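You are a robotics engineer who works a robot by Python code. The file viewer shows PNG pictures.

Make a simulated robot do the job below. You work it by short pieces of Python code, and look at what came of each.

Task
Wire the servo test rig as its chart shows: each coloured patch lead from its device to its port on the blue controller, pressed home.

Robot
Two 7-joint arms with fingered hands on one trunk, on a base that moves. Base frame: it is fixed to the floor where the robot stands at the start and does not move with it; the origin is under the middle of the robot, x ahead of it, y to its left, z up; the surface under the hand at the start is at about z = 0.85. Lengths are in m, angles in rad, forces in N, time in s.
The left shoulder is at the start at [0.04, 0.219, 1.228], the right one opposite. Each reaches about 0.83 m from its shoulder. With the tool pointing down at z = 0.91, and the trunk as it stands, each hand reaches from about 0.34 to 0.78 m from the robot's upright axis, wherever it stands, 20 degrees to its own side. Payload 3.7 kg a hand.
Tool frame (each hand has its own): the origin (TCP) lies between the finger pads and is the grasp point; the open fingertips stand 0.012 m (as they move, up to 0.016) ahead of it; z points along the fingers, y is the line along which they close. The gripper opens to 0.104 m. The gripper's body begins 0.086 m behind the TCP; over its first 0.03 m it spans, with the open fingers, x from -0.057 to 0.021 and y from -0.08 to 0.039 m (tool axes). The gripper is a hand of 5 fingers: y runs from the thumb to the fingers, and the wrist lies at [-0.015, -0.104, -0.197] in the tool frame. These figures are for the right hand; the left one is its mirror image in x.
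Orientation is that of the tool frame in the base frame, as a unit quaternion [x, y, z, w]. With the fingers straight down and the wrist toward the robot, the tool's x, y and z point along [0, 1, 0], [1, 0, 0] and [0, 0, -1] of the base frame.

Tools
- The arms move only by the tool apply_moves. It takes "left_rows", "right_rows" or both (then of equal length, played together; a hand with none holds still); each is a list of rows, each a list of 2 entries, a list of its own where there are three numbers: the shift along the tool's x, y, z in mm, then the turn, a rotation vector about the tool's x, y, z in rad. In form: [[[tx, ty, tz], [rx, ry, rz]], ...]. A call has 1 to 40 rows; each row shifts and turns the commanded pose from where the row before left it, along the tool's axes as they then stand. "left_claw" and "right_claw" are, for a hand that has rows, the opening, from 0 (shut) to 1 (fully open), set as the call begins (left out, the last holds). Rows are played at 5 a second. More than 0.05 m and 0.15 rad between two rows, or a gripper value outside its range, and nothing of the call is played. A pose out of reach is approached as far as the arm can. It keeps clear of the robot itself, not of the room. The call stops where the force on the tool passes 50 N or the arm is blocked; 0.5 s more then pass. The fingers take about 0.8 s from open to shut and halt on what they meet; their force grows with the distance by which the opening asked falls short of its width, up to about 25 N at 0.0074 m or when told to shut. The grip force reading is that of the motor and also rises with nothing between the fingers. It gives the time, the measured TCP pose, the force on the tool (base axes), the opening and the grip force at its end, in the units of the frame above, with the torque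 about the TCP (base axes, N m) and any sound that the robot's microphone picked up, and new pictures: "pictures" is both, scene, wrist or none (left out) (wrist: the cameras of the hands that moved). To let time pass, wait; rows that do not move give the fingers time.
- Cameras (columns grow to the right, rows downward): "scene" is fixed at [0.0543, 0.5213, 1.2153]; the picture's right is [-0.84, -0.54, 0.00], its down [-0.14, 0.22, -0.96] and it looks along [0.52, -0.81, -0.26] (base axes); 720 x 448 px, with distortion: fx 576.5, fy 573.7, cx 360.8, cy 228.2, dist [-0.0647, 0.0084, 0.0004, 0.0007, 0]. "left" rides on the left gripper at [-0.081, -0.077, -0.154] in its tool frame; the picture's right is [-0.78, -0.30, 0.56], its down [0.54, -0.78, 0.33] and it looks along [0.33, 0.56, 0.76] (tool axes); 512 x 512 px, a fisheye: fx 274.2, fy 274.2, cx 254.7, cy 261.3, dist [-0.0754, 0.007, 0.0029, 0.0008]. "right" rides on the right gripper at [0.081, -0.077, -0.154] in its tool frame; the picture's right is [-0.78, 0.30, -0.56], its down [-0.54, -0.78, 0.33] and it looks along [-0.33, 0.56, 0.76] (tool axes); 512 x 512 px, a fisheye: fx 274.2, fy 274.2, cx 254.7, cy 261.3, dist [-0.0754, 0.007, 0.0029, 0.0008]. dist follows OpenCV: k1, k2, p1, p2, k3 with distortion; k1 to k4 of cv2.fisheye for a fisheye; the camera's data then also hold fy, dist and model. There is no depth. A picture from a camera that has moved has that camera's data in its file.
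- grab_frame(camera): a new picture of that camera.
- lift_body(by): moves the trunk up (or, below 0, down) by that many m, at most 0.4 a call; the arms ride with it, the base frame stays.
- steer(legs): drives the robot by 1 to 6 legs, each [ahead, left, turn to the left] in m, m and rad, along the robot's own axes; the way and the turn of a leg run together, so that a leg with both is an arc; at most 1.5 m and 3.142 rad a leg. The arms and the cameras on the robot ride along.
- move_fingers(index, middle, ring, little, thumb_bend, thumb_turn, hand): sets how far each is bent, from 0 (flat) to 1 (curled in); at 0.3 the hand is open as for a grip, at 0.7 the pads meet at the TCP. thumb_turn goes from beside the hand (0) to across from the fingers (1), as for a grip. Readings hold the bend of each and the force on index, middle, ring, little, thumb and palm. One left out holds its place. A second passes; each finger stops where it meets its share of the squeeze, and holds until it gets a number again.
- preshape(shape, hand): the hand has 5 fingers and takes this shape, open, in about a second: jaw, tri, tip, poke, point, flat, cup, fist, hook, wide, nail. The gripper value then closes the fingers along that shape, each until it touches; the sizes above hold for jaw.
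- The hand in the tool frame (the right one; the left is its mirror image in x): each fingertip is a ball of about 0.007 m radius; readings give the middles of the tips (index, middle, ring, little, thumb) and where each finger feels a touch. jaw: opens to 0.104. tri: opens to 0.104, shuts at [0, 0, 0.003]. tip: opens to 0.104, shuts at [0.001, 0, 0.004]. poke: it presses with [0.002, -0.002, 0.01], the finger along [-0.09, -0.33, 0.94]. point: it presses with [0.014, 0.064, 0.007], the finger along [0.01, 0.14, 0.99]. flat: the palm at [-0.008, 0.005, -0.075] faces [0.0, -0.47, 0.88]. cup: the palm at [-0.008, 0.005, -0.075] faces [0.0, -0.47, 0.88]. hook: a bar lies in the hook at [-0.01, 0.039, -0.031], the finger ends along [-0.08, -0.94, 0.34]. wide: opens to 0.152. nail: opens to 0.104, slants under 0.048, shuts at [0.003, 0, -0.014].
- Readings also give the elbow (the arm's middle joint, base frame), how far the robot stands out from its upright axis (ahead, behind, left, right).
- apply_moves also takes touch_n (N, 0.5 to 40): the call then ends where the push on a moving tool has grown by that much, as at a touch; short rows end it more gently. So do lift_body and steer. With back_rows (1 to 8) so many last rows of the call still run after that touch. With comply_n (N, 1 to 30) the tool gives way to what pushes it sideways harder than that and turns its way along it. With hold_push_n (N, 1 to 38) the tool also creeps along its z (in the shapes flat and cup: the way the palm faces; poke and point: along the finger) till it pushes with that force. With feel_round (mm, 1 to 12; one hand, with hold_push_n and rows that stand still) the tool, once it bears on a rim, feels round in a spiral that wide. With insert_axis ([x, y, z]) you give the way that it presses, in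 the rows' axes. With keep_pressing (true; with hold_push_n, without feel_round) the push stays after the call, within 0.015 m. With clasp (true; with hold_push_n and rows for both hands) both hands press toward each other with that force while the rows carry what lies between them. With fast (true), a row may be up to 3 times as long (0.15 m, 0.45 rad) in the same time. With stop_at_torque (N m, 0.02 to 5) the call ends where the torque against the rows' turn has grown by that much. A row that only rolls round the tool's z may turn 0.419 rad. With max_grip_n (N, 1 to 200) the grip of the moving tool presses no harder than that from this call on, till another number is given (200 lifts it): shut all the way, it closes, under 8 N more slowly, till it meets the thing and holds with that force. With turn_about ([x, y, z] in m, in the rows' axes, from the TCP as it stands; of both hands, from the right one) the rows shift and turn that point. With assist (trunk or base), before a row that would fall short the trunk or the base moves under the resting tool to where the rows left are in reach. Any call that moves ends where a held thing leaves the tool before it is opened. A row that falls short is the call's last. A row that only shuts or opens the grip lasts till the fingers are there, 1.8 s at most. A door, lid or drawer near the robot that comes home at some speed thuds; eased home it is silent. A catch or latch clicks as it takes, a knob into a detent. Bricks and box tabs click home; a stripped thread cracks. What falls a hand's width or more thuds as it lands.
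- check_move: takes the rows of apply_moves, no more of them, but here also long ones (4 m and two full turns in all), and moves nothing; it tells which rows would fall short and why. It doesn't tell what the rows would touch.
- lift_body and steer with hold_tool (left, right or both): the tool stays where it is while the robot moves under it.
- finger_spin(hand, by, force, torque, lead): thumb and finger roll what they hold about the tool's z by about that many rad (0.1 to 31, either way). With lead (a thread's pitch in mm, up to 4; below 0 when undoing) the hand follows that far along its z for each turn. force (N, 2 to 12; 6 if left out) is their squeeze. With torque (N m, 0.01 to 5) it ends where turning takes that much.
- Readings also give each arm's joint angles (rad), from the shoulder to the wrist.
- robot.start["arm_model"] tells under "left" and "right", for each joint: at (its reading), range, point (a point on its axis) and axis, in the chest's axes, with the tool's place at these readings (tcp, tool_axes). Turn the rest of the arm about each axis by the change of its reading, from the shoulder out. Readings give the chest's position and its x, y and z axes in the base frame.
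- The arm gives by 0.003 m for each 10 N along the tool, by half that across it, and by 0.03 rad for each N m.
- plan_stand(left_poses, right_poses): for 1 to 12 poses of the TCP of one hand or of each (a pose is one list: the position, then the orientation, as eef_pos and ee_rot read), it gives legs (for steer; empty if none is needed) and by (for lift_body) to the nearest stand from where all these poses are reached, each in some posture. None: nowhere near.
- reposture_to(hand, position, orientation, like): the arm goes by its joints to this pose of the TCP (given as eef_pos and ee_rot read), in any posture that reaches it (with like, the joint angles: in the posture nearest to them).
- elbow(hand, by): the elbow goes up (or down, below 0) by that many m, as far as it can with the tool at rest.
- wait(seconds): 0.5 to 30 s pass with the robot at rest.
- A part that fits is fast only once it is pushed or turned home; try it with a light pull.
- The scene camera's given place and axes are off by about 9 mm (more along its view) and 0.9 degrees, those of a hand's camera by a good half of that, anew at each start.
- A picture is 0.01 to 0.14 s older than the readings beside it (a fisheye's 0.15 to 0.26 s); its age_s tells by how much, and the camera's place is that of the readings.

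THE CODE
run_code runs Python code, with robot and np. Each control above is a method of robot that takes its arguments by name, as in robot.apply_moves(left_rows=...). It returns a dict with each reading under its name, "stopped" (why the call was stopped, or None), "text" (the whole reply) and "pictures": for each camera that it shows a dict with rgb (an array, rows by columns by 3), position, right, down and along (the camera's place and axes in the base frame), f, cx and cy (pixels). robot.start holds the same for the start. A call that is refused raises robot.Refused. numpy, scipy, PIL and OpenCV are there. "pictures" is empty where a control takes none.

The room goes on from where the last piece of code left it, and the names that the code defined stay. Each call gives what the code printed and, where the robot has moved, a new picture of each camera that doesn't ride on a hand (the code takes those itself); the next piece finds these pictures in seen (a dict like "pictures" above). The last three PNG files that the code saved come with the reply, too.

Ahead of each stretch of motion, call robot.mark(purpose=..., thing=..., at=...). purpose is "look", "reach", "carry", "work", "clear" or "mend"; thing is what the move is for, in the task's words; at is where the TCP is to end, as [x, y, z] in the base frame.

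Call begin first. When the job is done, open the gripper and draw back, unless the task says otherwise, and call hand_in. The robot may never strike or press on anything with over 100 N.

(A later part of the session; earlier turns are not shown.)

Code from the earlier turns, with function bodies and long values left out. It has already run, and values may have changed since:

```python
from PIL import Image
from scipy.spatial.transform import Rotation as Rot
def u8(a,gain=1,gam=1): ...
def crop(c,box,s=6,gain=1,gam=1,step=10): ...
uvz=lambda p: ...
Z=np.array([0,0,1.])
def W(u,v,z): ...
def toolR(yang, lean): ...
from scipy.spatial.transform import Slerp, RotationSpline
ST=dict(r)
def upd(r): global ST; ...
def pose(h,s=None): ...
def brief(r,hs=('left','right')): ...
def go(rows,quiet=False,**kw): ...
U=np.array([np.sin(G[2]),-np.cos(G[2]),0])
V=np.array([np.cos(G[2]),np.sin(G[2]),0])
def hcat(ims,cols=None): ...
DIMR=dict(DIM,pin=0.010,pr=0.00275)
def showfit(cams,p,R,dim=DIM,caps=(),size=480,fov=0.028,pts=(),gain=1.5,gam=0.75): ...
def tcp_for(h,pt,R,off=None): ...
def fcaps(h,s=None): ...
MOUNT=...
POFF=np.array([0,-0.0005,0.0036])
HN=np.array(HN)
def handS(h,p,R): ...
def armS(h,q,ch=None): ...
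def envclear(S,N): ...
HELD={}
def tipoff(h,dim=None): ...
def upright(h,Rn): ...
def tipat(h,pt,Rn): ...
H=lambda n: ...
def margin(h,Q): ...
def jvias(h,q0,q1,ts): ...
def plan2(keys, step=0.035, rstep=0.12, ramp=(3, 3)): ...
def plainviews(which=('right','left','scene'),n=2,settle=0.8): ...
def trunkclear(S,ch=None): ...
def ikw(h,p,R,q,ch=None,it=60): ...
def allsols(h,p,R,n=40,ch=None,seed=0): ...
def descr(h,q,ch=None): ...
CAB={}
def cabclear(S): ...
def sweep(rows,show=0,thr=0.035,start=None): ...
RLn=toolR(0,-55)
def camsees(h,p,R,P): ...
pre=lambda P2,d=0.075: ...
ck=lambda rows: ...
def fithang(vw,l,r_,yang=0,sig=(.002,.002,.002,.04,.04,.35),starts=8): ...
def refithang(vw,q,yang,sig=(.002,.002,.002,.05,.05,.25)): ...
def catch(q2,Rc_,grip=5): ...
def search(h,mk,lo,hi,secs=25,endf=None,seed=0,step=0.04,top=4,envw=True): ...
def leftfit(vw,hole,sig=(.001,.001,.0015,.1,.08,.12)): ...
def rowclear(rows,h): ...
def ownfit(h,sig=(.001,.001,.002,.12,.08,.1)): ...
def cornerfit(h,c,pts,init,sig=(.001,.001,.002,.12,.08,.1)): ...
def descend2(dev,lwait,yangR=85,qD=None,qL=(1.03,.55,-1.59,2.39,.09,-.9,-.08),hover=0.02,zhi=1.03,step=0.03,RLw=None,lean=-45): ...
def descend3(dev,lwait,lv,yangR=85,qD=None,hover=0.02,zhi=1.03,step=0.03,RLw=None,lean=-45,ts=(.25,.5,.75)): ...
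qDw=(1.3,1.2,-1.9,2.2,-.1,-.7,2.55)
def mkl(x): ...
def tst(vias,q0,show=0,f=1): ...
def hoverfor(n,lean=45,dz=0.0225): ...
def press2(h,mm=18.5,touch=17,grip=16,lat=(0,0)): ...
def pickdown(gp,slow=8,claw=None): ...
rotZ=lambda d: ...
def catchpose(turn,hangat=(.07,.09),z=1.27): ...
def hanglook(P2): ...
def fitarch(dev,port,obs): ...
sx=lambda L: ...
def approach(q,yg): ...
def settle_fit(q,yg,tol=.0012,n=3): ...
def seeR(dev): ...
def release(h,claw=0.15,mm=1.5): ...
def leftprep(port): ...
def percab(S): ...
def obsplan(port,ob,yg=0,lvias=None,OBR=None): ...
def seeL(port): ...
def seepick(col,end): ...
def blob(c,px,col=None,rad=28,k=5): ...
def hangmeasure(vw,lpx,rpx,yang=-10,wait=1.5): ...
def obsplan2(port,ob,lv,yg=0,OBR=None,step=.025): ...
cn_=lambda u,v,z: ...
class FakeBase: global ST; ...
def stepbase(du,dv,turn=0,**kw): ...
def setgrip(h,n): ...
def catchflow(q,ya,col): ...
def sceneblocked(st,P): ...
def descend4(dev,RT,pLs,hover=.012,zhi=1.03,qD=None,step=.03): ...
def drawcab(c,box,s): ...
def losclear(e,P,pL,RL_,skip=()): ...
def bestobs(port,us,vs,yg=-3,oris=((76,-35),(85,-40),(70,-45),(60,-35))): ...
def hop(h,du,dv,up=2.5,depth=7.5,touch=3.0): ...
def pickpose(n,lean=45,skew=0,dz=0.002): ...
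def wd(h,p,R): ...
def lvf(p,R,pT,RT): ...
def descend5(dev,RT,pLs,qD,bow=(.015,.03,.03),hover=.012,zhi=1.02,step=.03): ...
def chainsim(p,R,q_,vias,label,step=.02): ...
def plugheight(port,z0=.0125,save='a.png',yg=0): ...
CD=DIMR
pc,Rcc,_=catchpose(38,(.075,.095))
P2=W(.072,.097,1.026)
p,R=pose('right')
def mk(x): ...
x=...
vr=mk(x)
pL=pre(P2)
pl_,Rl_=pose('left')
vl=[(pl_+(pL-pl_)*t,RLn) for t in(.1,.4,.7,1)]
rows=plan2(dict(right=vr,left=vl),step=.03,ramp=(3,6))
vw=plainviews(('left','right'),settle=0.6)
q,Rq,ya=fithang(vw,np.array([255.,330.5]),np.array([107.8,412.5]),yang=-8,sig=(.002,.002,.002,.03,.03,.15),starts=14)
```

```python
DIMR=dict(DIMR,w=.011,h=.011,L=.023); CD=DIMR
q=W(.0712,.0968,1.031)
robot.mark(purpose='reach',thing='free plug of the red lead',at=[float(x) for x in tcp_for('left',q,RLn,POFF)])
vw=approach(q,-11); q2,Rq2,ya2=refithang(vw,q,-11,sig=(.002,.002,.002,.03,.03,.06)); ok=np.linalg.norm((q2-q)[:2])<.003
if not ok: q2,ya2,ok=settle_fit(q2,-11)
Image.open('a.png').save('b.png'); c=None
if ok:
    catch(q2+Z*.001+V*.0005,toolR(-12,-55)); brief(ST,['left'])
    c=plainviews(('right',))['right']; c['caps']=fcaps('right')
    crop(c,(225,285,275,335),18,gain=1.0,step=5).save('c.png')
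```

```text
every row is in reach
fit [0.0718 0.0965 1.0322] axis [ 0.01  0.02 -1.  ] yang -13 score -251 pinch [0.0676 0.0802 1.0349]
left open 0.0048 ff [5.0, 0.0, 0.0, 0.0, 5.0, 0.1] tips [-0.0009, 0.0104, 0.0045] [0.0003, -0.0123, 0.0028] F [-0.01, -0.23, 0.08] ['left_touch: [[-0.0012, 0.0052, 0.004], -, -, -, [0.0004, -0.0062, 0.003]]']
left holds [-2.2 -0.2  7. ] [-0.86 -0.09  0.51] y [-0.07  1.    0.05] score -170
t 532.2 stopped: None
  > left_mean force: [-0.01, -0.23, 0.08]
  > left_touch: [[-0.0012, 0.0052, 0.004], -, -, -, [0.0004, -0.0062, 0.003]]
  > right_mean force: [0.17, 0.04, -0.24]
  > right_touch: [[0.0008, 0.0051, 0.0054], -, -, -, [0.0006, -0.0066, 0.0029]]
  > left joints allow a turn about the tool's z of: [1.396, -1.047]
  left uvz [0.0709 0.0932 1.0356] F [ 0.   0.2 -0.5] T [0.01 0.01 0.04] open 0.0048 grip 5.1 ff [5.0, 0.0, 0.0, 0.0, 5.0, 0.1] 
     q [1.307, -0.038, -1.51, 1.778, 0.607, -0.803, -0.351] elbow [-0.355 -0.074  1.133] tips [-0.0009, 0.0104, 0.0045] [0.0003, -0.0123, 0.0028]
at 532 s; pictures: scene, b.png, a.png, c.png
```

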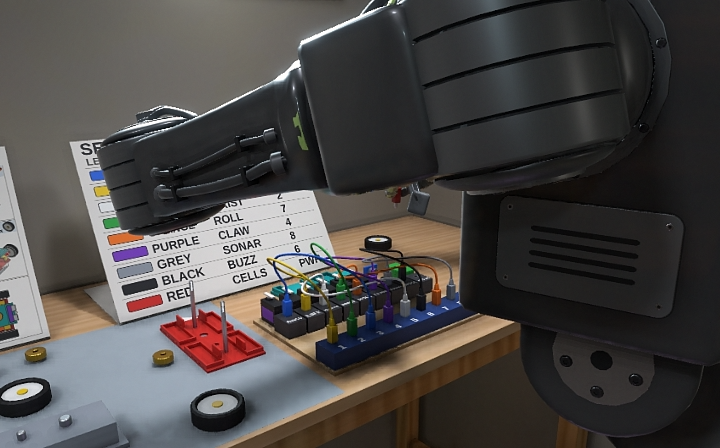

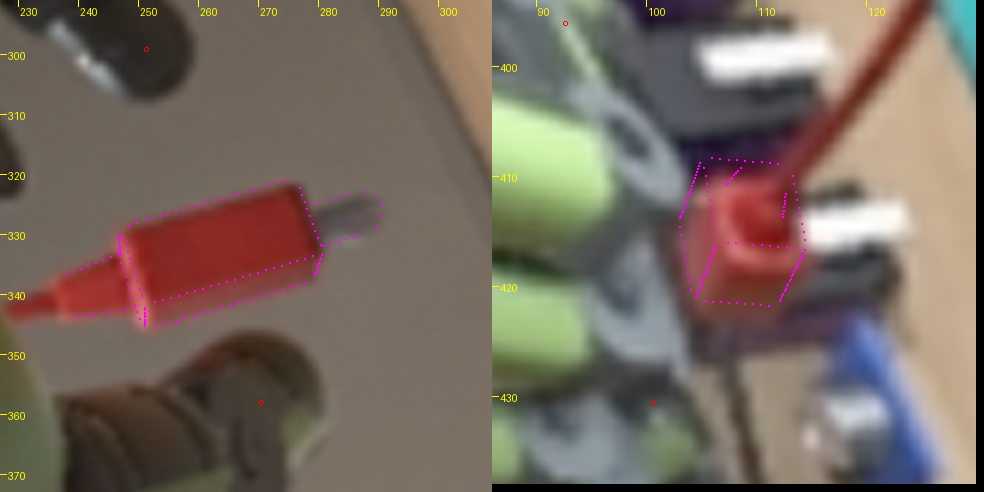

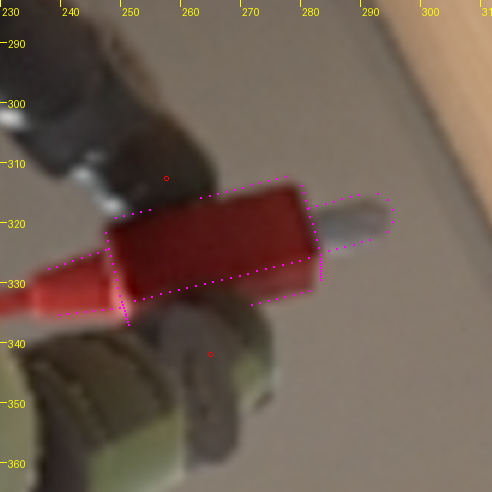

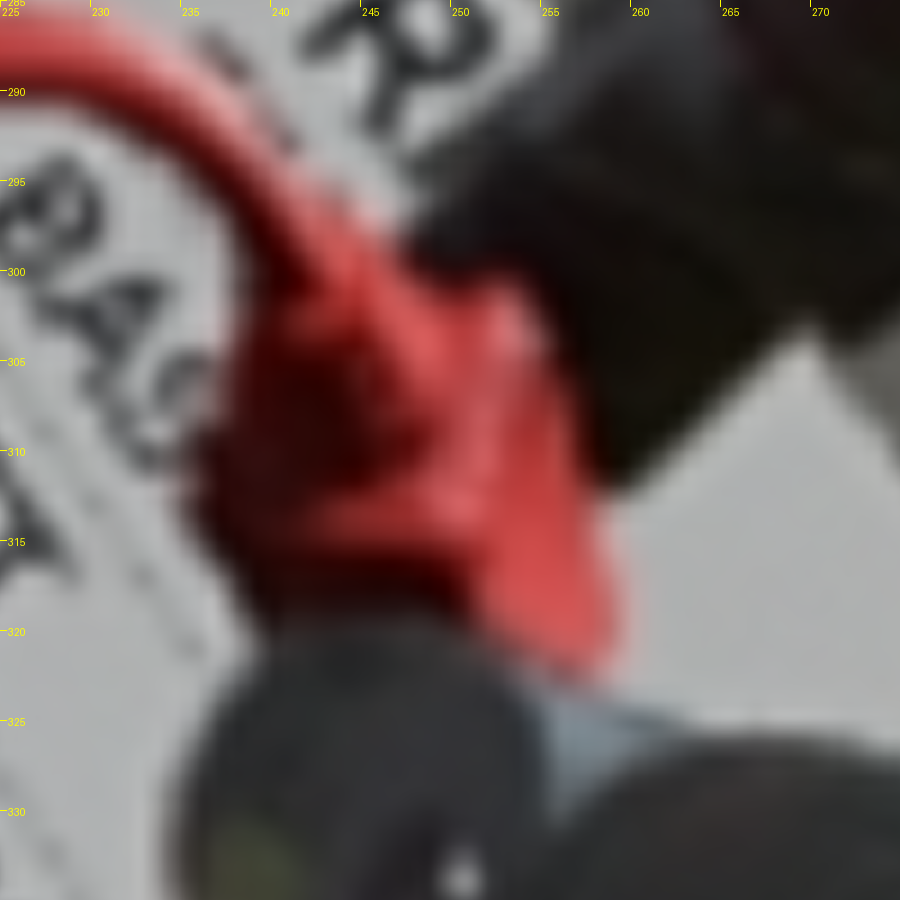

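```python
im=cornerfit('right',c,[((1,-1,-1),(254.3,301.0)),((1,1,-1),(250.5,315.3)),((-1,1,-1),(236.0,313.0)),((1,-1,1),(259.3,318.5)),('boot',(242.3,300.5))],HELD['right'],sig=(.001,.0007,.001,.1,.25,.06)); hcat(im).save('a.png')
print('lean',np.degrees(np.arccos(HELD['right'][1][2,2])))
sc=plainviews(('scene',))['scene']
CAB['black']=fitarch('D8','C6',[(sc,[(401,256),(397,251),(380,249.5),(360,248.5),(375,252),(390,256),(405,263),(415,272),(420,283)]),(c,[(110,440),(107,422),(98,403),(85,392),(72,388),(60,394)])])
drawcab(sc,(300,230,470,330),9).save('b.png')
dev='D9'; port='C9'; print(uvz(H(dev)),uvz(H(port)))
for yg in(55,62,70,78,85):
    pT,RT=tipat('right',H(dev)-Z*.010,toolR(yg,-45)); S=handS('right',pT,RT)
    out=[]
    for qd in(qDw,(1.0,1.55,-1.9,2.15,2.4,0.6,0.1)):
        q_,ok=ikw('right',pT,RT,qd); out.append((ok,np.round(q_,2).tolist()))
    print(yg,out,envclear(S,HN)[:3],cabclear(S)[:2])
for yg in(-5,-10,-15,-20):
    pT,RT=tipat('left',H(port)-Z*.010,toolR(yg,-55)); S=handS('left',pT,RT); q_,ok=ikw('left',pT,RT,np.array([.8,0,-1.7,1.8,-.1,-.8,-.1])); a=armS('left',q_)
    print(yg,ok,np.round(q_,2),'lean %.0f'%np.degrees(np.arccos(-RT[2,2])),envclear(np.vstack([S,a]),np.r_[HN,['arm']*len(a)])[:2],cabclear(S)[:2],'trunk %.3f'%trunkclear(np.vstack([S,a[6:]])))
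```

```text
[ 0.5  0.5  0.2  0.2 -1.   0.   0.2 -0.6 -0.1 -0.9] right holds [ 1.4 -0.2  5.9] [-0.71 -0.03  0.7 ] y [-0.02 -1.   -0.07]
lean 45.2911057451782
D8 cost 22 [((0.096), (0.108), (0.911)), ((0.07), (0.116), (0.929)), ((0.04), (0.116), (0.941)), ((0.01), (0.11), (0.95)), ((0.009), (0.089), (0.969)), ((0.009), (0.061), (0.98)), ((0.018), (0.036), (0.962)), ((0.028), (0.013), (0.937))]
[0.1282 0.1083 0.8798] [ 0.1283 -0.      0.8799]
55 [(True, [1.01, 1.54, -1.91, 2.34, -0.38, -0.97, 2.94]), (True, [1.01, 1.54, -1.91, 2.34, 2.76, 0.97, -0.2])] [(0.005, 'dev', 'thumb'), (0.006, 'bat', 'index'), (0.035, 'table', 'thumb')] (0.022, 'black')
62 [(True, [1.06, 1.59, -1.94, 2.29, -0.44, -0.78, 2.92]), (True, [1.02, 1.59, -1.9, 2.29, 2.7, 0.78, -0.22])] [(0.005, 'dev', 'thumb'), (0.006, 'bat', 'index'), (0.035, 'table', 'thumb')] (0.023, 'black')
70 [(True, [1.12, 1.63, -1.97, 2.23, -0.52, -0.56, 2.92]), (True, [1.03, 1.63, -1.88, 2.23, 2.62, 0.56, -0.21])] [(0.005, 'bat', 'index'), (0.005, 'dev', 'thumb'), (0.035, 'table', 'thumb')] (0.024, 'black')
78 [(True, [1.2, 1.65, -2.01, 2.15, -0.64, -0.35, 2.97]), (True, [1.04, 1.65, -1.85, 2.15, 2.48, 0.36, -0.14])] [(0.004, 'bat', 'index'), (0.005, 'dev', 'thumb'), (0.035, 'table', 'thumb')] (0.026, 'black')
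85 [(True, [1.65, 1.68, -2.38, 2.08, -0.73, -0.14, 2.97]), (True, [1.09, 1.65, -1.87, 2.08, 2.18, 0.19, 0.1])] [(0.004, 'bat', 'index'), (0.005, 'dev', 'thumb'), (0.035, 'table', 'thumb')] (0.027, 'black')
-5 True [ 0.72 -0.15 -1.71  1.73 -0.24 -0.89 -0.09] lean 60 [(0.007, 'ctrl', 'thumb'), (0.037, 'table', 'thumb')] (0.009, 'grey') trunk 0.018
-10 True [ 0.78 -0.11 -1.72  1.74 -0.16 -0.8  -0.12] lean 60 [(0.007, 'ctrl', 'thumb'), (0.037, 'table', 'thumb')] (0.008, 'grey') trunk 0.032
-15 True [ 0.84 -0.09 -1.74  1.74 -0.09 -0.7  -0.14] lean 60 [(0.007, 'ctrl', 'thumb'), (0.037, 'table', 'thumb')] (0.006, 'grey') trunk 0.047
-20 True [ 0.9  -0.06 -1.76  1.74 -0.01 -0.6  -0.17] lean 60 [(0.007, 'ctrl', 'thumb'), (0.037, 'table', 'thumb')] (0.003, 'grey') trunk 0.063
at 532 s; pictures: a.png, b.png
```

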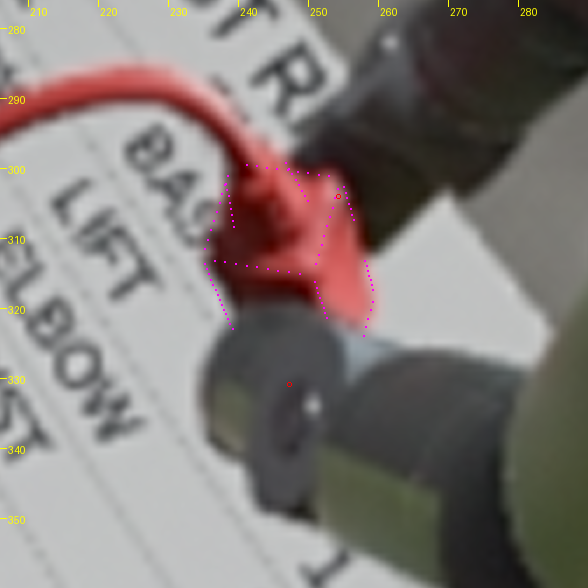

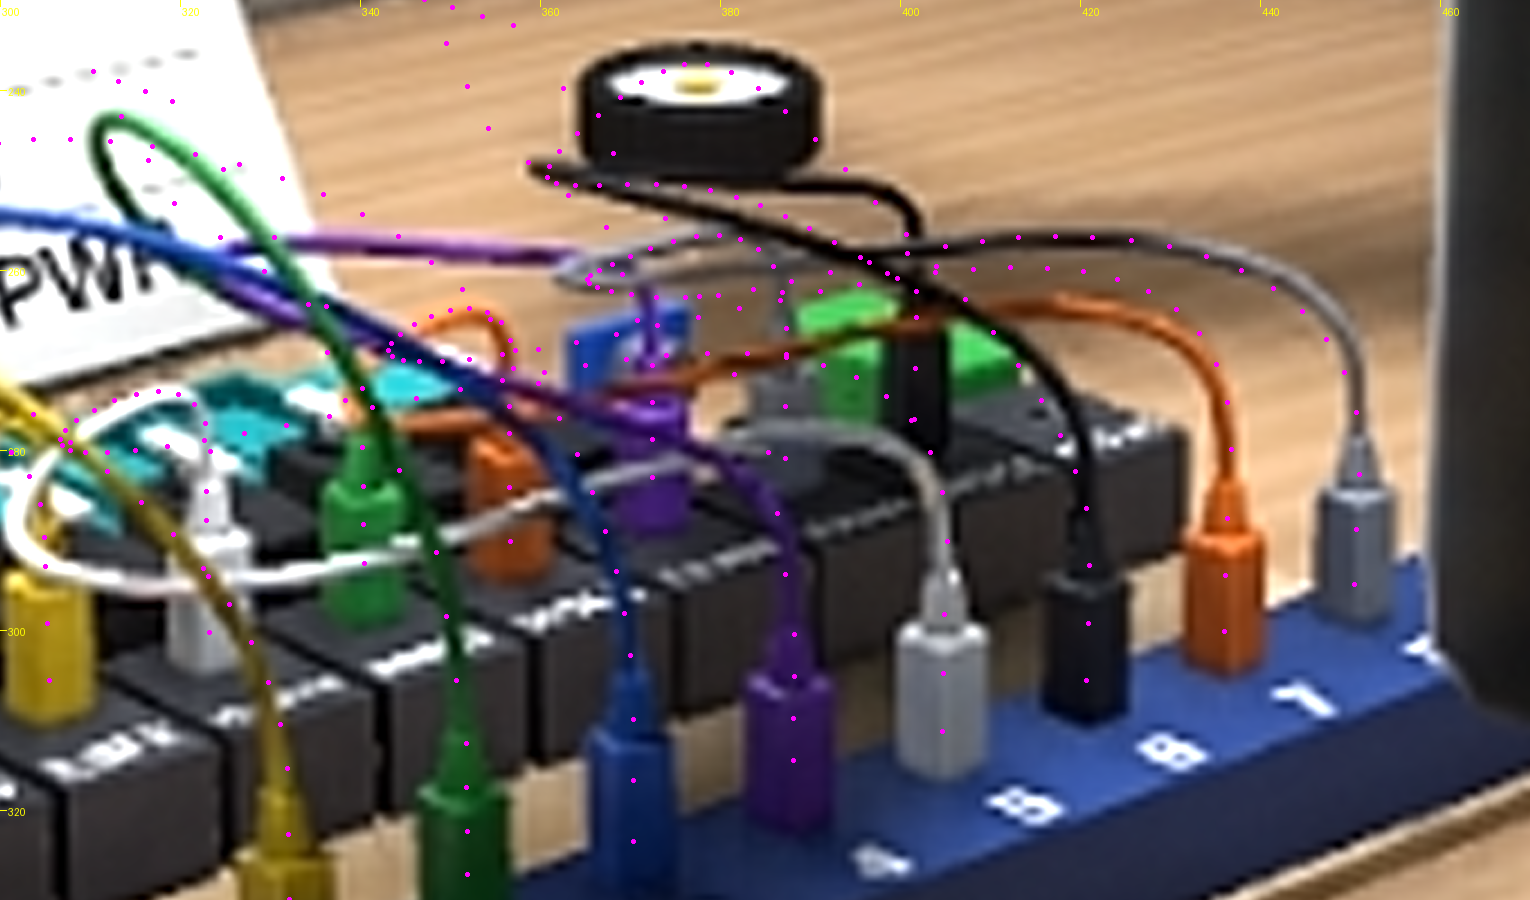

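```python
for yg in(95,100,106,112):
    pT,RT=tipat('right',H(dev)-Z*.010,toolR(yg,-45)); S=handS('right',pT,RT)
    q_,ok=ikw('right',pT,RT,(.6,1.5,-1.0,1.9,2.4,-.4,-.2)); print(yg,ok,descr('right',q_),envclear(S,HN)[:3],cabclear(S)[:2])
pl_,Rl_=pose('left')
lw=W(.085,-.02,.975); RLw=upright('left',toolR(-16,-55)); pL=lw-RLw@tipoff('left'); sl=Slerp([0,1],Rot.from_matrix([Rl_,RLw])); print(uvz(pL))
lv=[(W(.07,.072,1.04),sl(.3).as_matrix()),(W(.072,.035,1.04),sl(.6).as_matrix()),(W(uvz(pL)[0]-.004,uvz(pL)[1]+.02,1.032),sl(.9).as_matrix()),(pL+Z*.012+V*.004,RLw),(pL,RLw)]
RT=upright('right',toolR(104,-45))
rows=descend5(dev,RT,lv,(.8,1.5,-1.2,1.9,2.3,-.45,-.1),bow=(0,0,0),hover=.010); st=sweep(rows,show=3); print(ck(rows))
p,R=pose('right'); out=[]
for t,rv in rows['right_rows']: p=p+R@np.array(t)/1000; R=R@Rot.from_rotvec(rv).as_matrix(); out.append(uvz(p))
print(np.round(out[::3],3).tolist())
print('left cam sees',camsees('left',*st['left'][:2],H(dev)),'scene',sceneblocked(st,H(dev)+Z*.01))
e=st['left'][0]+st['left'][1]@MOUNT['left'][0]; print('left cam',uvz(e))
for k,P in CAB.items():
    for dz in(0,.012):
        d=H(dev)+Z*dz-e; t=np.clip((P-e)@d/(d@d),0,1); D=np.linalg.norm(e+t[:,None]*d-P,axis=1).min()
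        if D<.012: print(k,dz,round(D,4))
```

```text
95 False [ 1.87  1.68 -2.54  1.97  2.83 -0.12 -0.67] elbow [ 0.43 -0.18  1.19] margin 0.03 clear (0.026, 'wall') trunk 0.29 [(0.004, 'bat', 'index'), (0.005, 'dev', 'thumb'), (0.035, 'table', 'thumb')] (0.027, 'black')
100 False [ 1.89  1.66 -2.54  1.92  2.83 -0.22 -0.69] elbow [ 0.43 -0.18  1.19] margin 0.03 clear (0.028, 'wall') trunk 0.29 [(0.004, 'bat', 'index'), (0.005, 'dev', 'thumb'), (0.035, 'table', 'thumb')] (0.026, 'black')
106 True [-0.75  1.5   0.12  1.83  2.82 -0.36 -0.73] elbow [ 0.43 -0.16  1.19] margin 0.04 clear (0.032, 'wall') trunk 0.29 [(0.004, 'bat', 'index'), (0.005, 'dev', 'thumb'), (0.035, 'table', 'thumb')] (0.025, 'black')
112 True [ 0.05  1.52 -0.67  1.76  2.83 -0.48 -0.77] elbow [ 0.42 -0.15  1.19] margin 0.03 clear (0.036, 'wall') trunk 0.29 [(0.004, 'bat', 'index'), (0.005, 'dev', 'thumb'), (0.035, 'table', 'thumb')] (0.024, 'black')
[ 0.0834 -0.0246  1.0019]
   0 True sep 0.232 [ 1.37  1.61 -0.82  1.99  2.09 -0.88 -0.14] [ 1.3  -0.04 -1.51  1.78  0.6  -0.8  -0.35]
   3 True sep 0.181 [ 1.27  1.65 -0.94  1.99  2.16 -0.79 -0.11] [ 1.26 -0.01 -1.51  1.88  0.53 -0.83 -0.31]
   6 True sep 0.161 [ 1.15  1.71 -1.12  1.97  2.29 -0.65 -0.12] [ 1.17 -0.   -1.53  2.05  0.37 -0.92 -0.23]
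   9 True sep 0.160 [ 1.06  1.76 -1.3   1.97  2.45 -0.54 -0.13] [ 1.08 -0.01 -1.58  2.1   0.23 -0.95 -0.2 ]
   12 True sep 0.158 [ 1.06  1.7  -1.57  1.93  2.69 -0.38 -0.45] [ 1.04 -0.   -1.61  2.1   0.18 -0.94 -0.2 ]
   15 True sep 0.168 [ 1.5   1.64 -2.12  1.9   2.83 -0.32 -0.68] [ 1.03  0.   -1.62  2.1   0.17 -0.94 -0.2 ]
  rows 16 near: [(0.021, 'r:bat', 'index', 15), (0.024, 'r:wall', 'arm', 8), (0.025, 'r:dev', 'thumb', 15), (0.025, 'r:lead', 'black', 'index', 15)]
  end right [ 1.5   1.64 -2.12  1.9   2.83 -0.32 -0.68] elbow [ 0.43 -0.17  1.2 ] min margin 0.03
  end left [ 1.03  0.   -1.62  2.1   0.17 -0.94 -0.2 ] elbow [-0.36 -0.11  1.05] min margin 0.36
  sep [0.23 0.18 0.16 0.16 0.16 0.17]
every row is in reach
[[0.101, 0.14, 1.262], [0.103, 0.148, 1.199], [0.119, 0.146, 1.115], [0.142, 0.13, 1.04], [0.142, 0.114, 0.956], [0.133, 0.11, 0.914]]
left cam sees [359. 326.] scene [-0.001, 0.173]
left cam [-0.0393 -0.1703  1.0038]
orange 0 0.0014
orange 0.012 0.0025
at 532 s; pictures: scene
```

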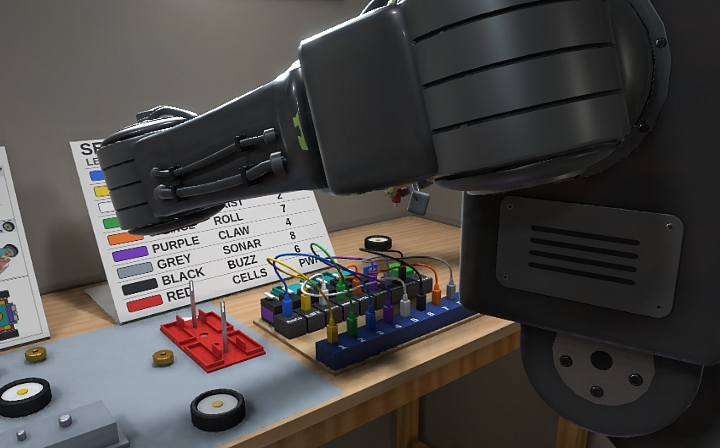

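```python
for yg in(66,72,76,122,132):
    pT,RT=tipat('right',H(dev)-Z*.010,toolR(yg,-45)); S=handS('right',pT,RT)
    q_,ok=ikw('right',pT,RT,(.9,1.55,-1.7,2.1,2.5,.5 if yg<90 else -.7,-.2)); print(yg,ok,descr('right',q_),envclear(S,HN)[:2],cabclear(S)[:2])
for u in(.085,.10,.115):
  for z in(.955,.975,.995):
    for yl in(-16,-22):
        lw=W(u,-.02,z); RLw=upright('left',toolR(yl,-55)); pL=lw-RLw@tipoff('left'); e=pL+RLw@MOUNT['left'][0]; q_,ok=ikw('left',pL,RLw,(1.0,0,-1.6,2.1,.17,-.9,-.2)); a=armS('left',q_); S=handS('left',pL,RLw)
        cl=9
        for k,P in CAB.items():
            for dz in(0,.006,.012,.018):
                d=H(dev)+Z*dz-e; t=np.clip((P-e)@d/(d@d),0,1); cl=min(cl,np.linalg.norm(e+t[:,None]*d-P,axis=1).min())
        print(u,z,yl,'los %.3f'%cl,camsees('left',pL,RLw,H(dev)+Z*.02),'trunk %.3f'%trunkclear(np.vstack([S,a[6:]])),cabclear(S)[:2])
```

```text
66 True [ 0.87  1.61 -1.74  2.26  2.66  0.67 -0.21] elbow [ 0.43 -0.16  1.21] margin 0.21 clear (0.031, 'wall') trunk 0.22 [(0.005, 'bat', 'index'), (0.005, 'dev', 'thumb')] (0.024, 'black')
72 True [ 0.88  1.63 -1.73  2.21  2.58  0.51 -0.19] elbow [ 0.43 -0.17  1.21] margin 0.28 clear (0.03, 'wall') trunk 0.24 [(0.005, 'bat', 'index'), (0.005, 'dev', 'thumb')] (0.025, 'black')
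76 True [ 0.89  1.64 -1.72  2.17  2.51  0.41 -0.14] elbow [ 0.43 -0.17  1.21] margin 0.34 clear (0.029, 'wall') trunk 0.25 [(0.004, 'bat', 'index'), (0.005, 'dev', 'thumb')] (0.026, 'black')
122 True [ 1.    1.47 -1.6   1.63  2.82 -0.68 -0.83] elbow [ 0.41 -0.13  1.18] margin 0.04 clear (0.046, 'wall') trunk 0.29 [(0.004, 'bat', 'index'), (0.005, 'dev', 'thumb')] (0.022, 'black')
132 True [ 1.01  1.39 -1.56  1.5   2.74 -0.89 -0.83] elbow [ 0.4  -0.1   1.17] margin 0.12 clear (0.058, 'wall') trunk 0.28 [(0.004, 'bat', 'index'), (0.005, 'dev', 'thumb')] (0.02, 'black')
0.085 0.955 -16 los 0.001 [330. 336.] trunk 0.038 (0.038, 'orange')
0.085 0.955 -22 los 0.006 [333. 346.] trunk 0.058 (0.038, 'orange')
0.085 0.975 -16 los 0.001 [344. 331.] trunk 0.038 (0.054, 'orange')
0.085 0.975 -22 los 0.003 [348. 341.] trunk 0.058 (0.054, 'orange')
0.085 0.995 -16 los 0.003 [359. 326.] trunk 0.038 (0.071, 'orange')
0.085 0.995 -22 los 0.001 [362. 336.] trunk 0.056 (0.071, 'orange')
0.1 0.955 -16 los 0.005 [334. 346.] trunk 0.034 (0.041, 'grey')
0.1 0.955 -22 los 0.001 [337. 355.] trunk 0.053 (0.04, 'grey')
0.1 0.975 -16 los 0.005 [349. 341.] trunk 0.034 (0.057, 'grey')
0.1 0.975 -22 los 0.001 [353. 350.] trunk 0.053 (0.057, 'grey')
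0.1 0.995 -16 los 0.004 [363. 335.] trunk 0.034 (0.075, 'grey')
0.1 0.995 -22 los 0.002 [367. 345.] trunk 0.052 (0.074, 'grey')
0.115 0.955 -16 los 0.010 [338. 356.] trunk 0.029 (0.045, 'grey')
0.115 0.955 -22 los 0.002 [342. 365.] trunk 0.049 (0.044, 'grey')
0.115 0.975 -16 los 0.006 [353. 350.] trunk 0.029 (0.061, 'grey')
0.115 0.975 -22 los 0.004 [357. 360.] trunk 0.049 (0.061, 'grey')
0.115 0.995 -16 los 0.002 [368. 345.] trunk 0.029 (0.078, 'grey')
0.115 0.995 -22 los 0.003 [372. 354.] trunk 0.048 (0.078, 'grey')
at 532 s; pictures: none, as the robot has not moved
```

```python
lw=W(.115,-.018,.957); RLw=upright('left',toolR(-17,-55)); pL=lw-RLw@tipoff('left'); sl=Slerp([0,1],Rot.from_matrix([Rl_,RLw])); print(uvz(pL))
lv=[(W(.073,.072,1.04),sl(.3).as_matrix()),(W(.083,.035,1.04),sl(.6).as_matrix()),(W(.10,.0,1.03),sl(.9).as_matrix()),(pL+Z*.022+V*.004-U*.003,RLw),(pL,RLw)]
RT=upright('right',toolR(70,-45))
for bow in((.015,.03,.03),(.02,.045,.045)):
    rows=descend5(dev,RT,lv,(.9,1.6,-1.75,2.2,2.55,.55,-.2),bow=bow,hover=.010); st=sweep(rows,show=3); print(ck(rows))
    p,R=pose('right'); out=[]
    for t,rv in rows['right_rows']: p=p+R@np.array(t)/1000; R=R@Rot.from_rotvec(rv).as_matrix(); out.append(uvz(p))
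    print(np.round(out[::3],3).tolist())
    print('left cam sees',camsees('left',*st['left'][:2],H(dev)),'scene',sceneblocked(st,H(dev)+Z*.01))
    globals()['rowsB%d'%int(bow[1]*1000)]=rows
```

```text
[ 0.1133 -0.0226  0.9839]
   0 True sep 0.234 [ 1.37  1.61 -0.82  2.    2.09 -0.87 -0.13] [ 1.3  -0.04 -1.51  1.78  0.61 -0.8  -0.35]
   3 True sep 0.198 [ 1.28  1.63 -0.94  2.04  2.18 -0.65 -0.08] [ 1.28 -0.02 -1.51  1.84  0.56 -0.81 -0.33]
   6 True sep 0.183 [ 1.16  1.66 -1.06  2.07  2.19 -0.4   0.09] [ 1.22 -0.03 -1.51  1.94  0.46 -0.87 -0.28]
   9 True sep 0.181 [ 0.9   1.73 -1.03  2.15  1.68 -0.17  0.78] [ 1.15 -0.06 -1.54  2.01  0.34 -0.91 -0.23]
   12 True sep 0.166 [ 1.07  1.82 -1.32  2.29  0.73 -0.32  1.85] [ 1.09 -0.07 -1.58  2.02  0.25 -0.92 -0.22]
   15 True sep 0.139 [ 1.24  1.84 -1.73  2.38  0.24 -0.48  2.28] [ 1.03 -0.08 -1.63  2.    0.17 -0.91 -0.21]
   18 True sep 0.146 [ 1.38  1.72 -2.12  2.28 -0.31 -0.5   2.7 ] [ 1.   -0.08 -1.65  1.99  0.14 -0.89 -0.2 ]
   19 True sep 0.148 [ 1.39  1.69 -2.15  2.27 -0.36 -0.52  2.75] [ 1.   -0.08 -1.65  1.99  0.13 -0.89 -0.2 ]
  rows 20 near: [(0.019, 'r:wall', 'arm', 15), (0.022, 'r:bat', 'index', 19), (0.024, 'r:lead', 'black', 'thumb', 19), (0.025, 'r:dev', 'thumb', 19)]
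  end right [ 1.39  1.69 -2.15  2.27 -0.36 -0.52  2.75] elbow [ 0.43 -0.19  1.21] min margin 0.13
  end left [ 1.   -0.08 -1.65  1.99  0.13 -0.89 -0.2 ] elbow [-0.33 -0.11  1.04] min margin 0.32
  sep [0.23 0.2  0.18 0.18 0.17 0.14 0.15]
every row is in reach
[[0.097, 0.14, 1.264], [0.075, 0.149, 1.224], [0.072, 0.166, 1.172], [0.087, 0.169, 1.114], [0.124, 0.148, 1.061], [0.145, 0.114, 0.987], [0.135, 0.107, 0.922]]
left cam sees [356. 350.] scene [-0.005, 0.162]
   0 True sep 0.234 [ 1.37  1.61 -0.82  2.    2.09 -0.87 -0.13] [ 1.3  -0.04 -1.51  1.78  0.61 -0.8  -0.35]
   3 True sep 0.199 [ 1.28  1.62 -0.94  2.02  2.18 -0.65 -0.08] [ 1.28 -0.02 -1.51  1.84  0.56 -0.81 -0.33]
   6 True sep 0.193 [ 1.16  1.62 -1.05  2.01  2.17 -0.42  0.09] [ 1.22 -0.03 -1.51  1.94  0.46 -0.87 -0.27]
   9 True sep 0.195 [ 0.98  1.68 -1.09  2.1   1.67 -0.21  0.78] [ 1.15 -0.06 -1.55  2.01  0.34 -0.91 -0.23]
   12 True sep 0.172 [ 1.04  1.81 -1.3   2.27  0.73 -0.33  1.85] [ 1.09 -0.07 -1.58  2.02  0.25 -0.92 -0.21]
   15 True sep 0.139 [ 1.22  1.84 -1.71  2.38  0.23 -0.48  2.29] [ 1.03 -0.08 -1.63  2.    0.17 -0.91 -0.21]
   18 True sep 0.146 [ 1.36  1.72 -2.1   2.28 -0.31 -0.5   2.71] [ 1.   -0.08 -1.65  1.99  0.14 -0.89 -0.2 ]
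   19 True sep 0.148 [ 1.36  1.69 -2.13  2.27 -0.37 -0.52  2.75] [ 1.   -0.08 -1.65  1.99  0.13 -0.89 -0.2 ]
  rows 20 near: [(0.02, 'r:wall', 'arm', 14), (0.022, 'r:bat', 'index', 19), (0.024, 'r:lead', 'black', 'thumb', 19), (0.025, 'r:dev', 'thumb', 19)]
  end right [ 1.36  1.69 -2.13  2.27 -0.37 -0.52  2.75] elbow [ 0.43 -0.19  1.21] min margin 0.13
  end left [ 1.   -0.08 -1.65  1.99  0.13 -0.89 -0.2 ] elbow [-0.33 -0.11  1.04] min margin 0.32
  sep [0.23 0.2  0.19 0.19 0.17 0.14 0.15]
every row is in reach
[[0.097, 0.14, 1.264], [0.075, 0.153, 1.223], [0.072, 0.181, 1.171], [0.088, 0.184, 1.112], [0.125, 0.154, 1.059], [0.145, 0.114, 0.988], [0.135, 0.107, 0.922]]
left cam sees [356. 350.] scene [-0.005, 0.162]
at 532 s; pictures: scene
```

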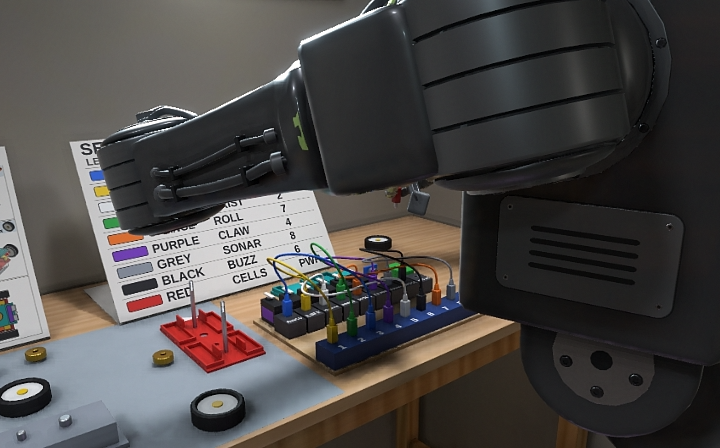

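```python
for yg,ln in((166,-45),(166,-35),(175,-45),(155,-40)):
    R_=toolR(yg,ln); p_=tcp_for('right',H('D6')+Z*.014,R_,np.array([0.0005,-.0005,.0036])); S=handS('right',p_,R_)
    pc_={k:round(float((np.linalg.norm(S[:,None,:3]-CAB[k][None],axis=2)-S[:,3:4]-.002).min()),3) for k in('orange','grey','black')}
    print(yg,ln,envclear(S,HN)[:4],pc_)
    Sx=allsols('right',p_,R_,n=60); Sx=[q2 for q2 in Sx if 0.5<q2[1]<1.8 and q2[0]<1.8 and -2.2<q2[2]<0.6]; Sx.sort(key=lambda q:-margin('right',q[None]).min())
    for q2 in Sx[:7]: print('   ',descr('right',q2))
ob=bestobs(port,np.arange(.18,.32,.02),np.arange(0.08,.22,.02),yg=-12,oris=((76,-35),(85,-40),(70,-45),(60,-35),(55,-20),(100,-40),(110,-35),(125,-35)))
for o in sorted([o for o in ob if o[0]>4.5 and o[5]<248],key=lambda o:o[6])[:16]: print([float(x) if not isinstance(x,tuple) else x for x in o])
```

```text
166 -45 [(0.002, 'horn', 'little'), (0.004, 'sonar', 'ring'), (0.007, 'dev', 'index'), (0.01, 'servo', 'index')] {'orange': 0.012, 'grey': 0.005, 'black': 0.005}
    [ 1.38  0.92 -1.92  1.22 -0.45  1.23  2.2 ] elbow [0.3  0.01 1.17] margin 0.65 clear (0.093, 'chart2') trunk 0.25
    [ 1.1   0.94 -1.44  1.22 -0.74  1.33  2.36] elbow [ 0.3  -0.01  1.12] margin 0.64 clear (0.093, 'chart2') trunk 0.24
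    [ 0.96  0.91 -1.2   1.22  2.26 -1.4  -0.71] elbow [ 0.3  -0.02  1.1 ] margin 0.60 clear (0.093, 'chart2') trunk 0.24
    [ 0.85  0.88 -0.98  1.22  2.14 -1.47 -0.66] elbow [ 0.3  -0.03  1.08] margin 0.54 clear (0.093, 'chart2') trunk 0.23
    [ 0.71  0.8  -0.71  1.22 -1.18  1.58  2.54] elbow [ 0.29 -0.04  1.05] margin 0.42 clear (0.093, 'chart2') trunk 0.22
    [ 0.71  0.8  -0.7   1.22  1.96 -1.59 -0.6 ] elbow [ 0.29 -0.04  1.05] margin 0.42 clear (0.093, 'chart2') trunk 0.22
    [ 0.61  0.68 -0.42  1.22  1.75 -1.73 -0.56] elbow [ 0.26 -0.05  1.02] margin 0.27 clear (0.093, 'chart2') trunk 0.20
166 -35 [(0.007, 'dev', 'index'), (0.01, 'horn', 'little'), (0.01, 'sonar', 'ring'), (0.011, 'servo', 'index')] {'orange': 0.01, 'grey': 0.001, 'black': -0.001}
    [ 1.34  1.02 -1.77  1.41 -0.68  1.09  2.29] elbow [ 0.32 -0.01  1.17] margin 0.71 clear (0.12, 'chart2') trunk 0.25
    [ 0.8   0.95 -0.93  1.41  2.02 -1.35 -0.64] elbow [ 0.32 -0.04  1.08] margin 0.66 clear (0.12, 'chart2') trunk 0.24
    [ 1.06  1.01 -1.34  1.41 -0.91  1.21  2.41] elbow [ 0.33 -0.03  1.13] margin 0.59 clear (0.12, 'chart2') trunk 0.25
    [ 0.54  0.72 -0.38  1.41  1.67 -1.65 -0.55] elbow [ 0.28 -0.06  1.01] margin 0.36 clear (0.099, 'table') trunk 0.20
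    [ 0.5   0.61 -0.21  1.41 -1.61  1.77  2.59] elbow [ 0.25 -0.07  0.99] margin 0.24 clear (0.078, 'table') trunk 0.18
    [ 0.49  0.56 -0.14  1.41  1.47 -1.82 -0.55] elbow [ 0.24 -0.07  0.98] margin 0.18 clear (0.069, 'table') trunk 0.17
175 -45 [(-0.001, 'horn', 'little'), (0.007, 'dev', 'index'), (0.007, 'sonar', 'thumb'), (0.011, 'servo', 'index')] {'orange': 0.009, 'grey': 0.008, 'black': 0.01}
    [ 1.39  0.82 -1.95  1.11 -0.46  1.37  2.12] elbow [0.27 0.02 1.17] margin 0.62 clear (0.068, 'chart2') trunk 0.24
    [ 1.01  0.82 -1.22  1.11 -0.92  1.55  2.34] elbow [ 0.28 -0.    1.1 ] margin 0.46 clear (0.068, 'chart2') trunk 0.23
    [ 0.98  0.81 -1.16  1.11  2.19 -1.57 -0.79] elbow [ 0.28 -0.    1.09] margin 0.44 clear (0.068, 'chart2') trunk 0.23
    [ 0.83  0.74 -0.83  1.11  1.97 -1.69 -0.72] elbow [ 0.26 -0.02  1.06] margin 0.32 clear (0.068, 'chart2') trunk 0.21
    [ 0.75  0.67 -0.62  1.11 -1.31  1.78  2.45] elbow [ 0.25 -0.02  1.04] margin 0.22 clear (0.068, 'chart2') trunk 0.20
    [ 0.74  0.66 -0.6   1.11  1.81 -1.79 -0.68] elbow [ 0.25 -0.02  1.03] margin 0.21 clear (0.068, 'chart2') trunk 0.20
    [ 0.67  0.55 -0.34  1.11 -1.53  1.93  2.48] elbow [ 0.22 -0.03  1.01] margin 0.08 clear (0.068, 'chart2') trunk 0.18
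155 -40 [(0.002, 'sonar', 'ring'), (0.007, 'dev', 'index'), (0.007, 'horn', 'ring'), (0.009, 'servo', 'index')] {'orange': 0.014, 'grey': -0.002, 'black': -0.004}
    [ 0.61  0.94 -0.7   1.45  1.97 -1.31 -0.48] elbow [ 0.33 -0.06  1.06] margin 0.69 clear (0.112, 'bat') trunk 0.24
    [ 0.87  1.05 -1.13  1.45  2.21 -1.15 -0.58] elbow [ 0.34 -0.05  1.11] margin 0.66 clear (0.112, 'bat') trunk 0.25
    [ 1.27  1.08 -1.72  1.45 -0.63  1.    2.39] elbow [ 0.34 -0.03  1.16] margin 0.61 clear (0.112, 'bat') trunk 0.26
    [ 1.47  1.05 -2.01  1.45 -0.46  0.94  2.28] elbow [ 0.33 -0.02  1.19] margin 0.55 clear (0.112, 'bat') trunk 0.26
    [ 0.47  0.78 -0.36  1.45  1.75 -1.5  -0.42] elbow [ 0.3  -0.08  1.02] margin 0.50 clear (0.101, 'table') trunk 0.21
    [ 0.86  1.05 -1.12  1.45 -0.94  1.15  2.57] elbow [ 0.34 -0.05  1.11] margin 0.44 clear (0.112, 'bat') trunk 0.25
    [ 0.41  0.56 -0.05  1.45  1.49 -1.75 -0.41] elbow [ 0.25 -0.09  0.97] margin 0.26 clear (0.06, 'table') trunk 0.17
[6.4, 0.2, 0.12, 0.95, (55, -20), 222.0, 0.25]
[5.6, 0.22, 0.12, 0.95, (55, -20), 232.0, 0.25]
[5.2, 0.2, 0.1, 0.95, (55, -20), 206.0, 0.25]
[4.9, 0.18, 0.12, 0.95, (55, -20), 212.0, 0.25]
[4.7, 0.18, 0.14, 0.95, (60, -35), 234.0, 0.25]
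[7.3, 0.2, 0.14, 0.95, (55, -20), 238.0, 0.26]
[7.1, 0.22, 0.14, 0.95, (55, -20), 247.0, 0.26]
[5.9, 0.18, 0.14, 0.95, (55, -20), 229.0, 0.26]
[5.3, 0.18, 0.16, 0.95, (76, -35), 247.0, 0.26]
[4.7, 0.24, 0.12, 0.95, (55, -20), 243.0, 0.26]
[7.1, 0.18, 0.16, 0.95, (55, -20), 244.0, 0.27]
[6.1, 0.2, 0.12, 0.97, (55, -20), 217.0, 0.27]
[5.2, 0.22, 0.12, 0.97, (55, -20), 227.0, 0.27]
[5.0, 0.2, 0.1, 0.97, (55, -20), 203.0, 0.27]
[4.8, 0.2, 0.16, 0.95, (85, -40), 242.0, 0.27]
[4.8, 0.18, 0.16, 0.95, (85, -40), 241.0, 0.27]
at 532 s; pictures: none, as the robot has not moved
```

```python
q0=np.array(ST['right_joint angles']); RT=upright('right',toolR(68,-45)); pT=H(dev)+Z*.010-RT@tipoff('right')
qT,ok=ikw('right',pT,RT,(.9,1.6,-1.75,2.2,2.6,.6,-.2)); print(ok,np.round(qT,2))
qH=qT.copy(); 
for lnH in(-54,-58):
    RH=toolR(70,lnH); pHi=pT+U*.008+V*.018; pHi[2]=1.0
    qH,ok=ikw('right',pHi,RH,qT); print(lnH,ok,np.round(qH,2))
    vj=[(p+V*b,R) for (p,R),b in zip(jvias('right',q0,qH,(.25,.5,.75)),(.01,.02,.02))]
    rows=plan2(dict(right=vj+[(pHi,RH),(pT,RT)],left=lv),step=.03,rstep=.11); st=sweep(rows,show=2); print(ck(rows))
    p,R=pose('right'); out=[]
    for t,rv in rows['right_rows']: p=p+R@np.array(t)/1000; R=R@Rot.from_rotvec(rv).as_matrix(); out.append(uvz(p))
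    print(np.round(out[::3],3).tolist()); globals()['rowsC%d'%-lnH]=rows
```

```text
True [ 0.92  1.67 -1.72  2.29  2.73  0.59 -0.29]
-54 True [ 0.89  1.84 -1.47  2.3   2.83  0.31 -0.2 ]
   0 True sep 0.234 [ 1.37  1.61 -0.82  2.    2.09 -0.87 -0.14] [ 1.3  -0.04 -1.51  1.78  0.61 -0.8  -0.35]
   2 True sep 0.210 [ 1.32  1.61 -0.89  2.03  2.15 -0.73 -0.12] [ 1.29 -0.03 -1.51  1.81  0.58 -0.8  -0.34]
   4 True sep 0.184 [ 1.23  1.63 -1.    2.04  2.31 -0.55 -0.17] [ 1.26 -0.02 -1.51  1.88  0.53 -0.82 -0.31]
   6 True sep 0.176 [ 1.16  1.65 -1.1   2.07  2.4  -0.37 -0.15] [ 1.22 -0.03 -1.51  1.94  0.46 -0.87 -0.28]
   8 True sep 0.173 [ 1.09  1.69 -1.2   2.11  2.45 -0.19 -0.1 ] [ 1.18 -0.04 -1.53  1.99  0.38 -0.9  -0.25]
   10 True sep 0.174 [ 0.92  1.73 -1.19  2.16  2.45 -0.02  0.02] [ 1.13 -0.06 -1.55  2.01  0.31 -0.92 -0.23]
   12 True sep 0.166 [ 0.72  1.8  -1.14  2.22  2.52  0.14  0.09] [ 1.1  -0.07 -1.58  2.02  0.26 -0.92 -0.22]
   14 True sep 0.150 [ 0.62  1.87 -1.22  2.29  2.58  0.3   0.1 ] [ 1.06 -0.08 -1.6   2.02  0.21 -0.92 -0.21]
   16 True sep 0.143 [ 0.47  1.79 -1.22  2.31  2.65  0.49 -0.06] [ 1.02 -0.08 -1.63  2.    0.16 -0.91 -0.2 ]
   18 True sep 0.147 [ 0.41  1.69 -1.23  2.29  2.67  0.6  -0.18] [ 1.   -0.08 -1.65  1.99  0.14 -0.89 -0.2 ]
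   19 True sep 0.148 [ 0.4   1.67 -1.24  2.29  2.68  0.62 -0.2 ] [ 1.   -0.08 -1.65  1.99  0.13 -0.89 -0.2 ]
  rows 20 near: [(0.022, 'r:bat', 'index', 19), (0.024, 'r:lead', 'black', 'thumb', 19), (0.025, 'r:dev', 'thumb', 19), (0.026, 'r:wall', 'arm', 9)]
  end right [ 0.4   1.67 -1.24  2.29  2.68  0.62 -0.2 ] elbow [ 0.43 -0.16  1.23] min margin 0.19
  end left [ 1.   -0.08 -1.65  1.99  0.13 -0.89 -0.2 ] elbow [-0.33 -0.11  1.04] min margin 0.32
  sep [0.23 0.19 0.18 0.17 0.17 0.14 0.15]
every row is in reach
[[0.096, 0.139, 1.264], [0.068, 0.146, 1.221], [0.062, 0.16, 1.168], [0.077, 0.163, 1.109], [0.11, 0.153, 1.056], [0.141, 0.12, 0.985], [0.135, 0.107, 0.921]]
-58 True [ 1.09  1.84 -1.68  2.28  2.63  0.28 -0.01]
   0 True sep 0.234 [ 1.37  1.61 -0.82  2.    2.09 -0.87 -0.14] [ 1.3  -0.04 -1.51  1.78  0.61 -0.8  -0.35]
   2 True sep 0.209 [ 1.31  1.61 -0.89  2.02  2.13 -0.74 -0.1 ] [ 1.29 -0.03 -1.51  1.81  0.58 -0.8  -0.34]
   4 True sep 0.182 [ 1.23  1.64 -1.    2.03  2.25 -0.56 -0.12] [ 1.26 -0.02 -1.51  1.87  0.53 -0.82 -0.31]
   6 True sep 0.173 [ 1.16  1.65 -1.1   2.05  2.35 -0.38 -0.11] [ 1.23 -0.03 -1.51  1.94  0.46 -0.86 -0.28]
   8 True sep 0.169 [ 1.09  1.69 -1.21  2.1   2.42 -0.2  -0.07] [ 1.18 -0.04 -1.53  1.99  0.39 -0.9  -0.25]
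   10 True sep 0.172 [ 1.08  1.72 -1.35  2.14  2.53 -0.05 -0.08] [ 1.14 -0.06 -1.55  2.01  0.32 -0.92 -0.23]
   12 True sep 0.165 [ 1.13  1.78 -1.53  2.19  2.57  0.08 -0.02] [ 1.1  -0.07 -1.58  2.02  0.27 -0.92 -0.22]
   14 True sep 0.149 [ 1.11  1.84 -1.66  2.27  2.59  0.23  0.03] [ 1.06 -0.08 -1.61  2.02  0.21 -0.92 -0.21]
   16 True sep 0.143 [ 0.94  1.77 -1.65  2.3   2.68  0.44 -0.14] [ 1.02 -0.08 -1.63  2.    0.16 -0.91 -0.2 ]
   18 True sep 0.147 [ 0.88  1.69 -1.67  2.29  2.72  0.57 -0.26] [ 1.   -0.08 -1.65  1.99  0.14 -0.89 -0.2 ]
   19 True sep 0.148 [ 0.87  1.67 -1.67  2.29  2.72  0.6  -0.28] [ 1.   -0.08 -1.65  1.99  0.13 -0.89 -0.2 ]
  rows 20 near: [(0.02, 'r:wall', 'arm', 14), (0.022, 'r:bat', 'index', 19), (0.024, 'r:lead', 'black', 'thumb', 19), (0.025, 'r:dev', 'thumb', 19)]
  end right [ 0.87  1.67 -1.67  2.29  2.72  0.6  -0.28] elbow [ 0.43 -0.17  1.22] min margin 0.14
  end left [ 1.   -0.08 -1.65  1.99  0.13 -0.89 -0.2 ] elbow [-0.33 -0.11  1.04] min margin 0.32
  sep [0.23 0.19 0.17 0.17 0.17 0.14 0.15]
every row is in reach
[[0.097, 0.14, 1.263], [0.073, 0.151, 1.217], [0.069, 0.165, 1.161], [0.083, 0.165, 1.102], [0.113, 0.153, 1.052], [0.141, 0.12, 0.984], [0.135, 0.107, 0.921]]
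at 532 s; pictures: scene
```

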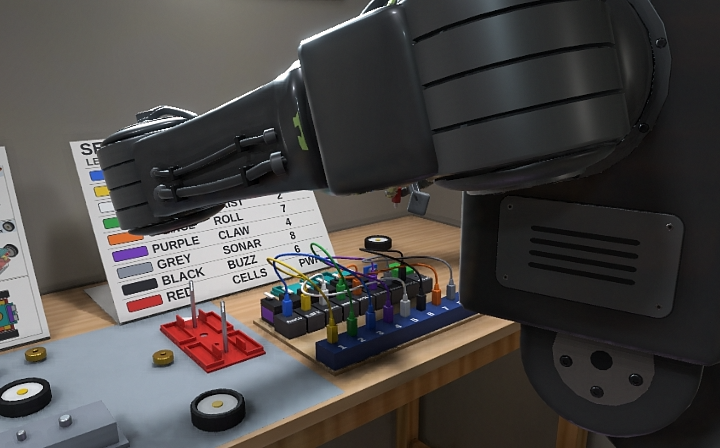

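```python
robot.mark(purpose='carry',thing='red lead to CELLS',at=[float(x) for x in H(dev)-Z*.010-RT@tipoff('right')])
r=go(rowsC58)
vw,q,Rq,tip=seeR(dev)
hcat([Image.fromarray(u8(vw[k]['rgb'])) for k in('right','left')]).save('c.png')
```

```text
t 536.7 stopped: None
  > left_touch: [[-0.0015, 0.0052, 0.0043], -, -, -, [0.0004, -0.0062, 0.003]]
  > right_touch: [[0.001, 0.0055, 0.006], -, -, -, [0.0007, -0.0062, 0.0025]]
  > left joints allow a turn about the tool's z of: [1.222, -1.047]
  > right joints allow a turn about the tool's z of: [0.0, -5.76]
  right uvz [0.1346 0.1057 0.9149] F [-0.5  0.3  0.5] T [-0.03 -0.04 -0.01] open 0.0036 grip 8.8 ff [9.0, 0.1, 0.0, 0.0, 8.9, 0.0] 
     q [0.672, 1.67, -1.491, 2.295, 2.704, 0.604, -0.255] elbow [ 0.427 -0.172  1.223] tips [0.0004, 0.0093, 0.0048] [0.0, -0.0108, 0.0031]
  left uvz [ 0.1144 -0.0215  0.9855] F [0.  0.3 0.1] T [-0.03 -0.01  0.  ] open 0.0048 grip 5.0 ff [4.9, 0.1, 0.0, 0.1, 5.0, 0.1] 
     q [0.949, -0.077, -1.614, 1.988, 0.145, -0.911, -0.271] elbow [-0.329 -0.118  1.029] tips [-0.0009, 0.0104, 0.0045] [0.0003, -0.0123, 0.0028]
  cam [-1.6 -0.4  0.1  0.3 -0.4  2.9] C7(0.97 3.2,1.1 r0.3) C8(0.76 3.1,0.7 r0.0) C9(0.88 3.1,0.4 r0.1) D5(0.94 1.8,1.2 r0.1) D6(0.96 2.2,1.1 r0.2) D7(0.96 2.3,0.9 r0.1) D8(0.95 2.3,0.7 r0.1)
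  cam [ 1.  -0.6  0.1  1.2  0.8 -1. ] C7(0.97 -1.3,1.4 r0.1) C8(0.93 -1.3,1.4 r0.1) C9(0.97 -1.3,1.2 r0.1) D5(0.83 -1.2,1.7 r0.5) D6(0.98 -1.2,1.3 r0.1) D7(0.96 -1.3,0.9 r0.2) D8(0.88 -1.3,0.9 r0.2) D9(0.75 -0.5,2.3 r1.4)
right axis [ 0.001  0.002 -1.   ] | tip-hole mm [-0.6 -0.9 10.6] | in tool [ 1.4 -0.2  5.9] [-0.71 -0.03  0.7 ] y [-0.02 -1.   -0.07]
at 537 s; pictures: scene, a.png, b.png, c.png
```

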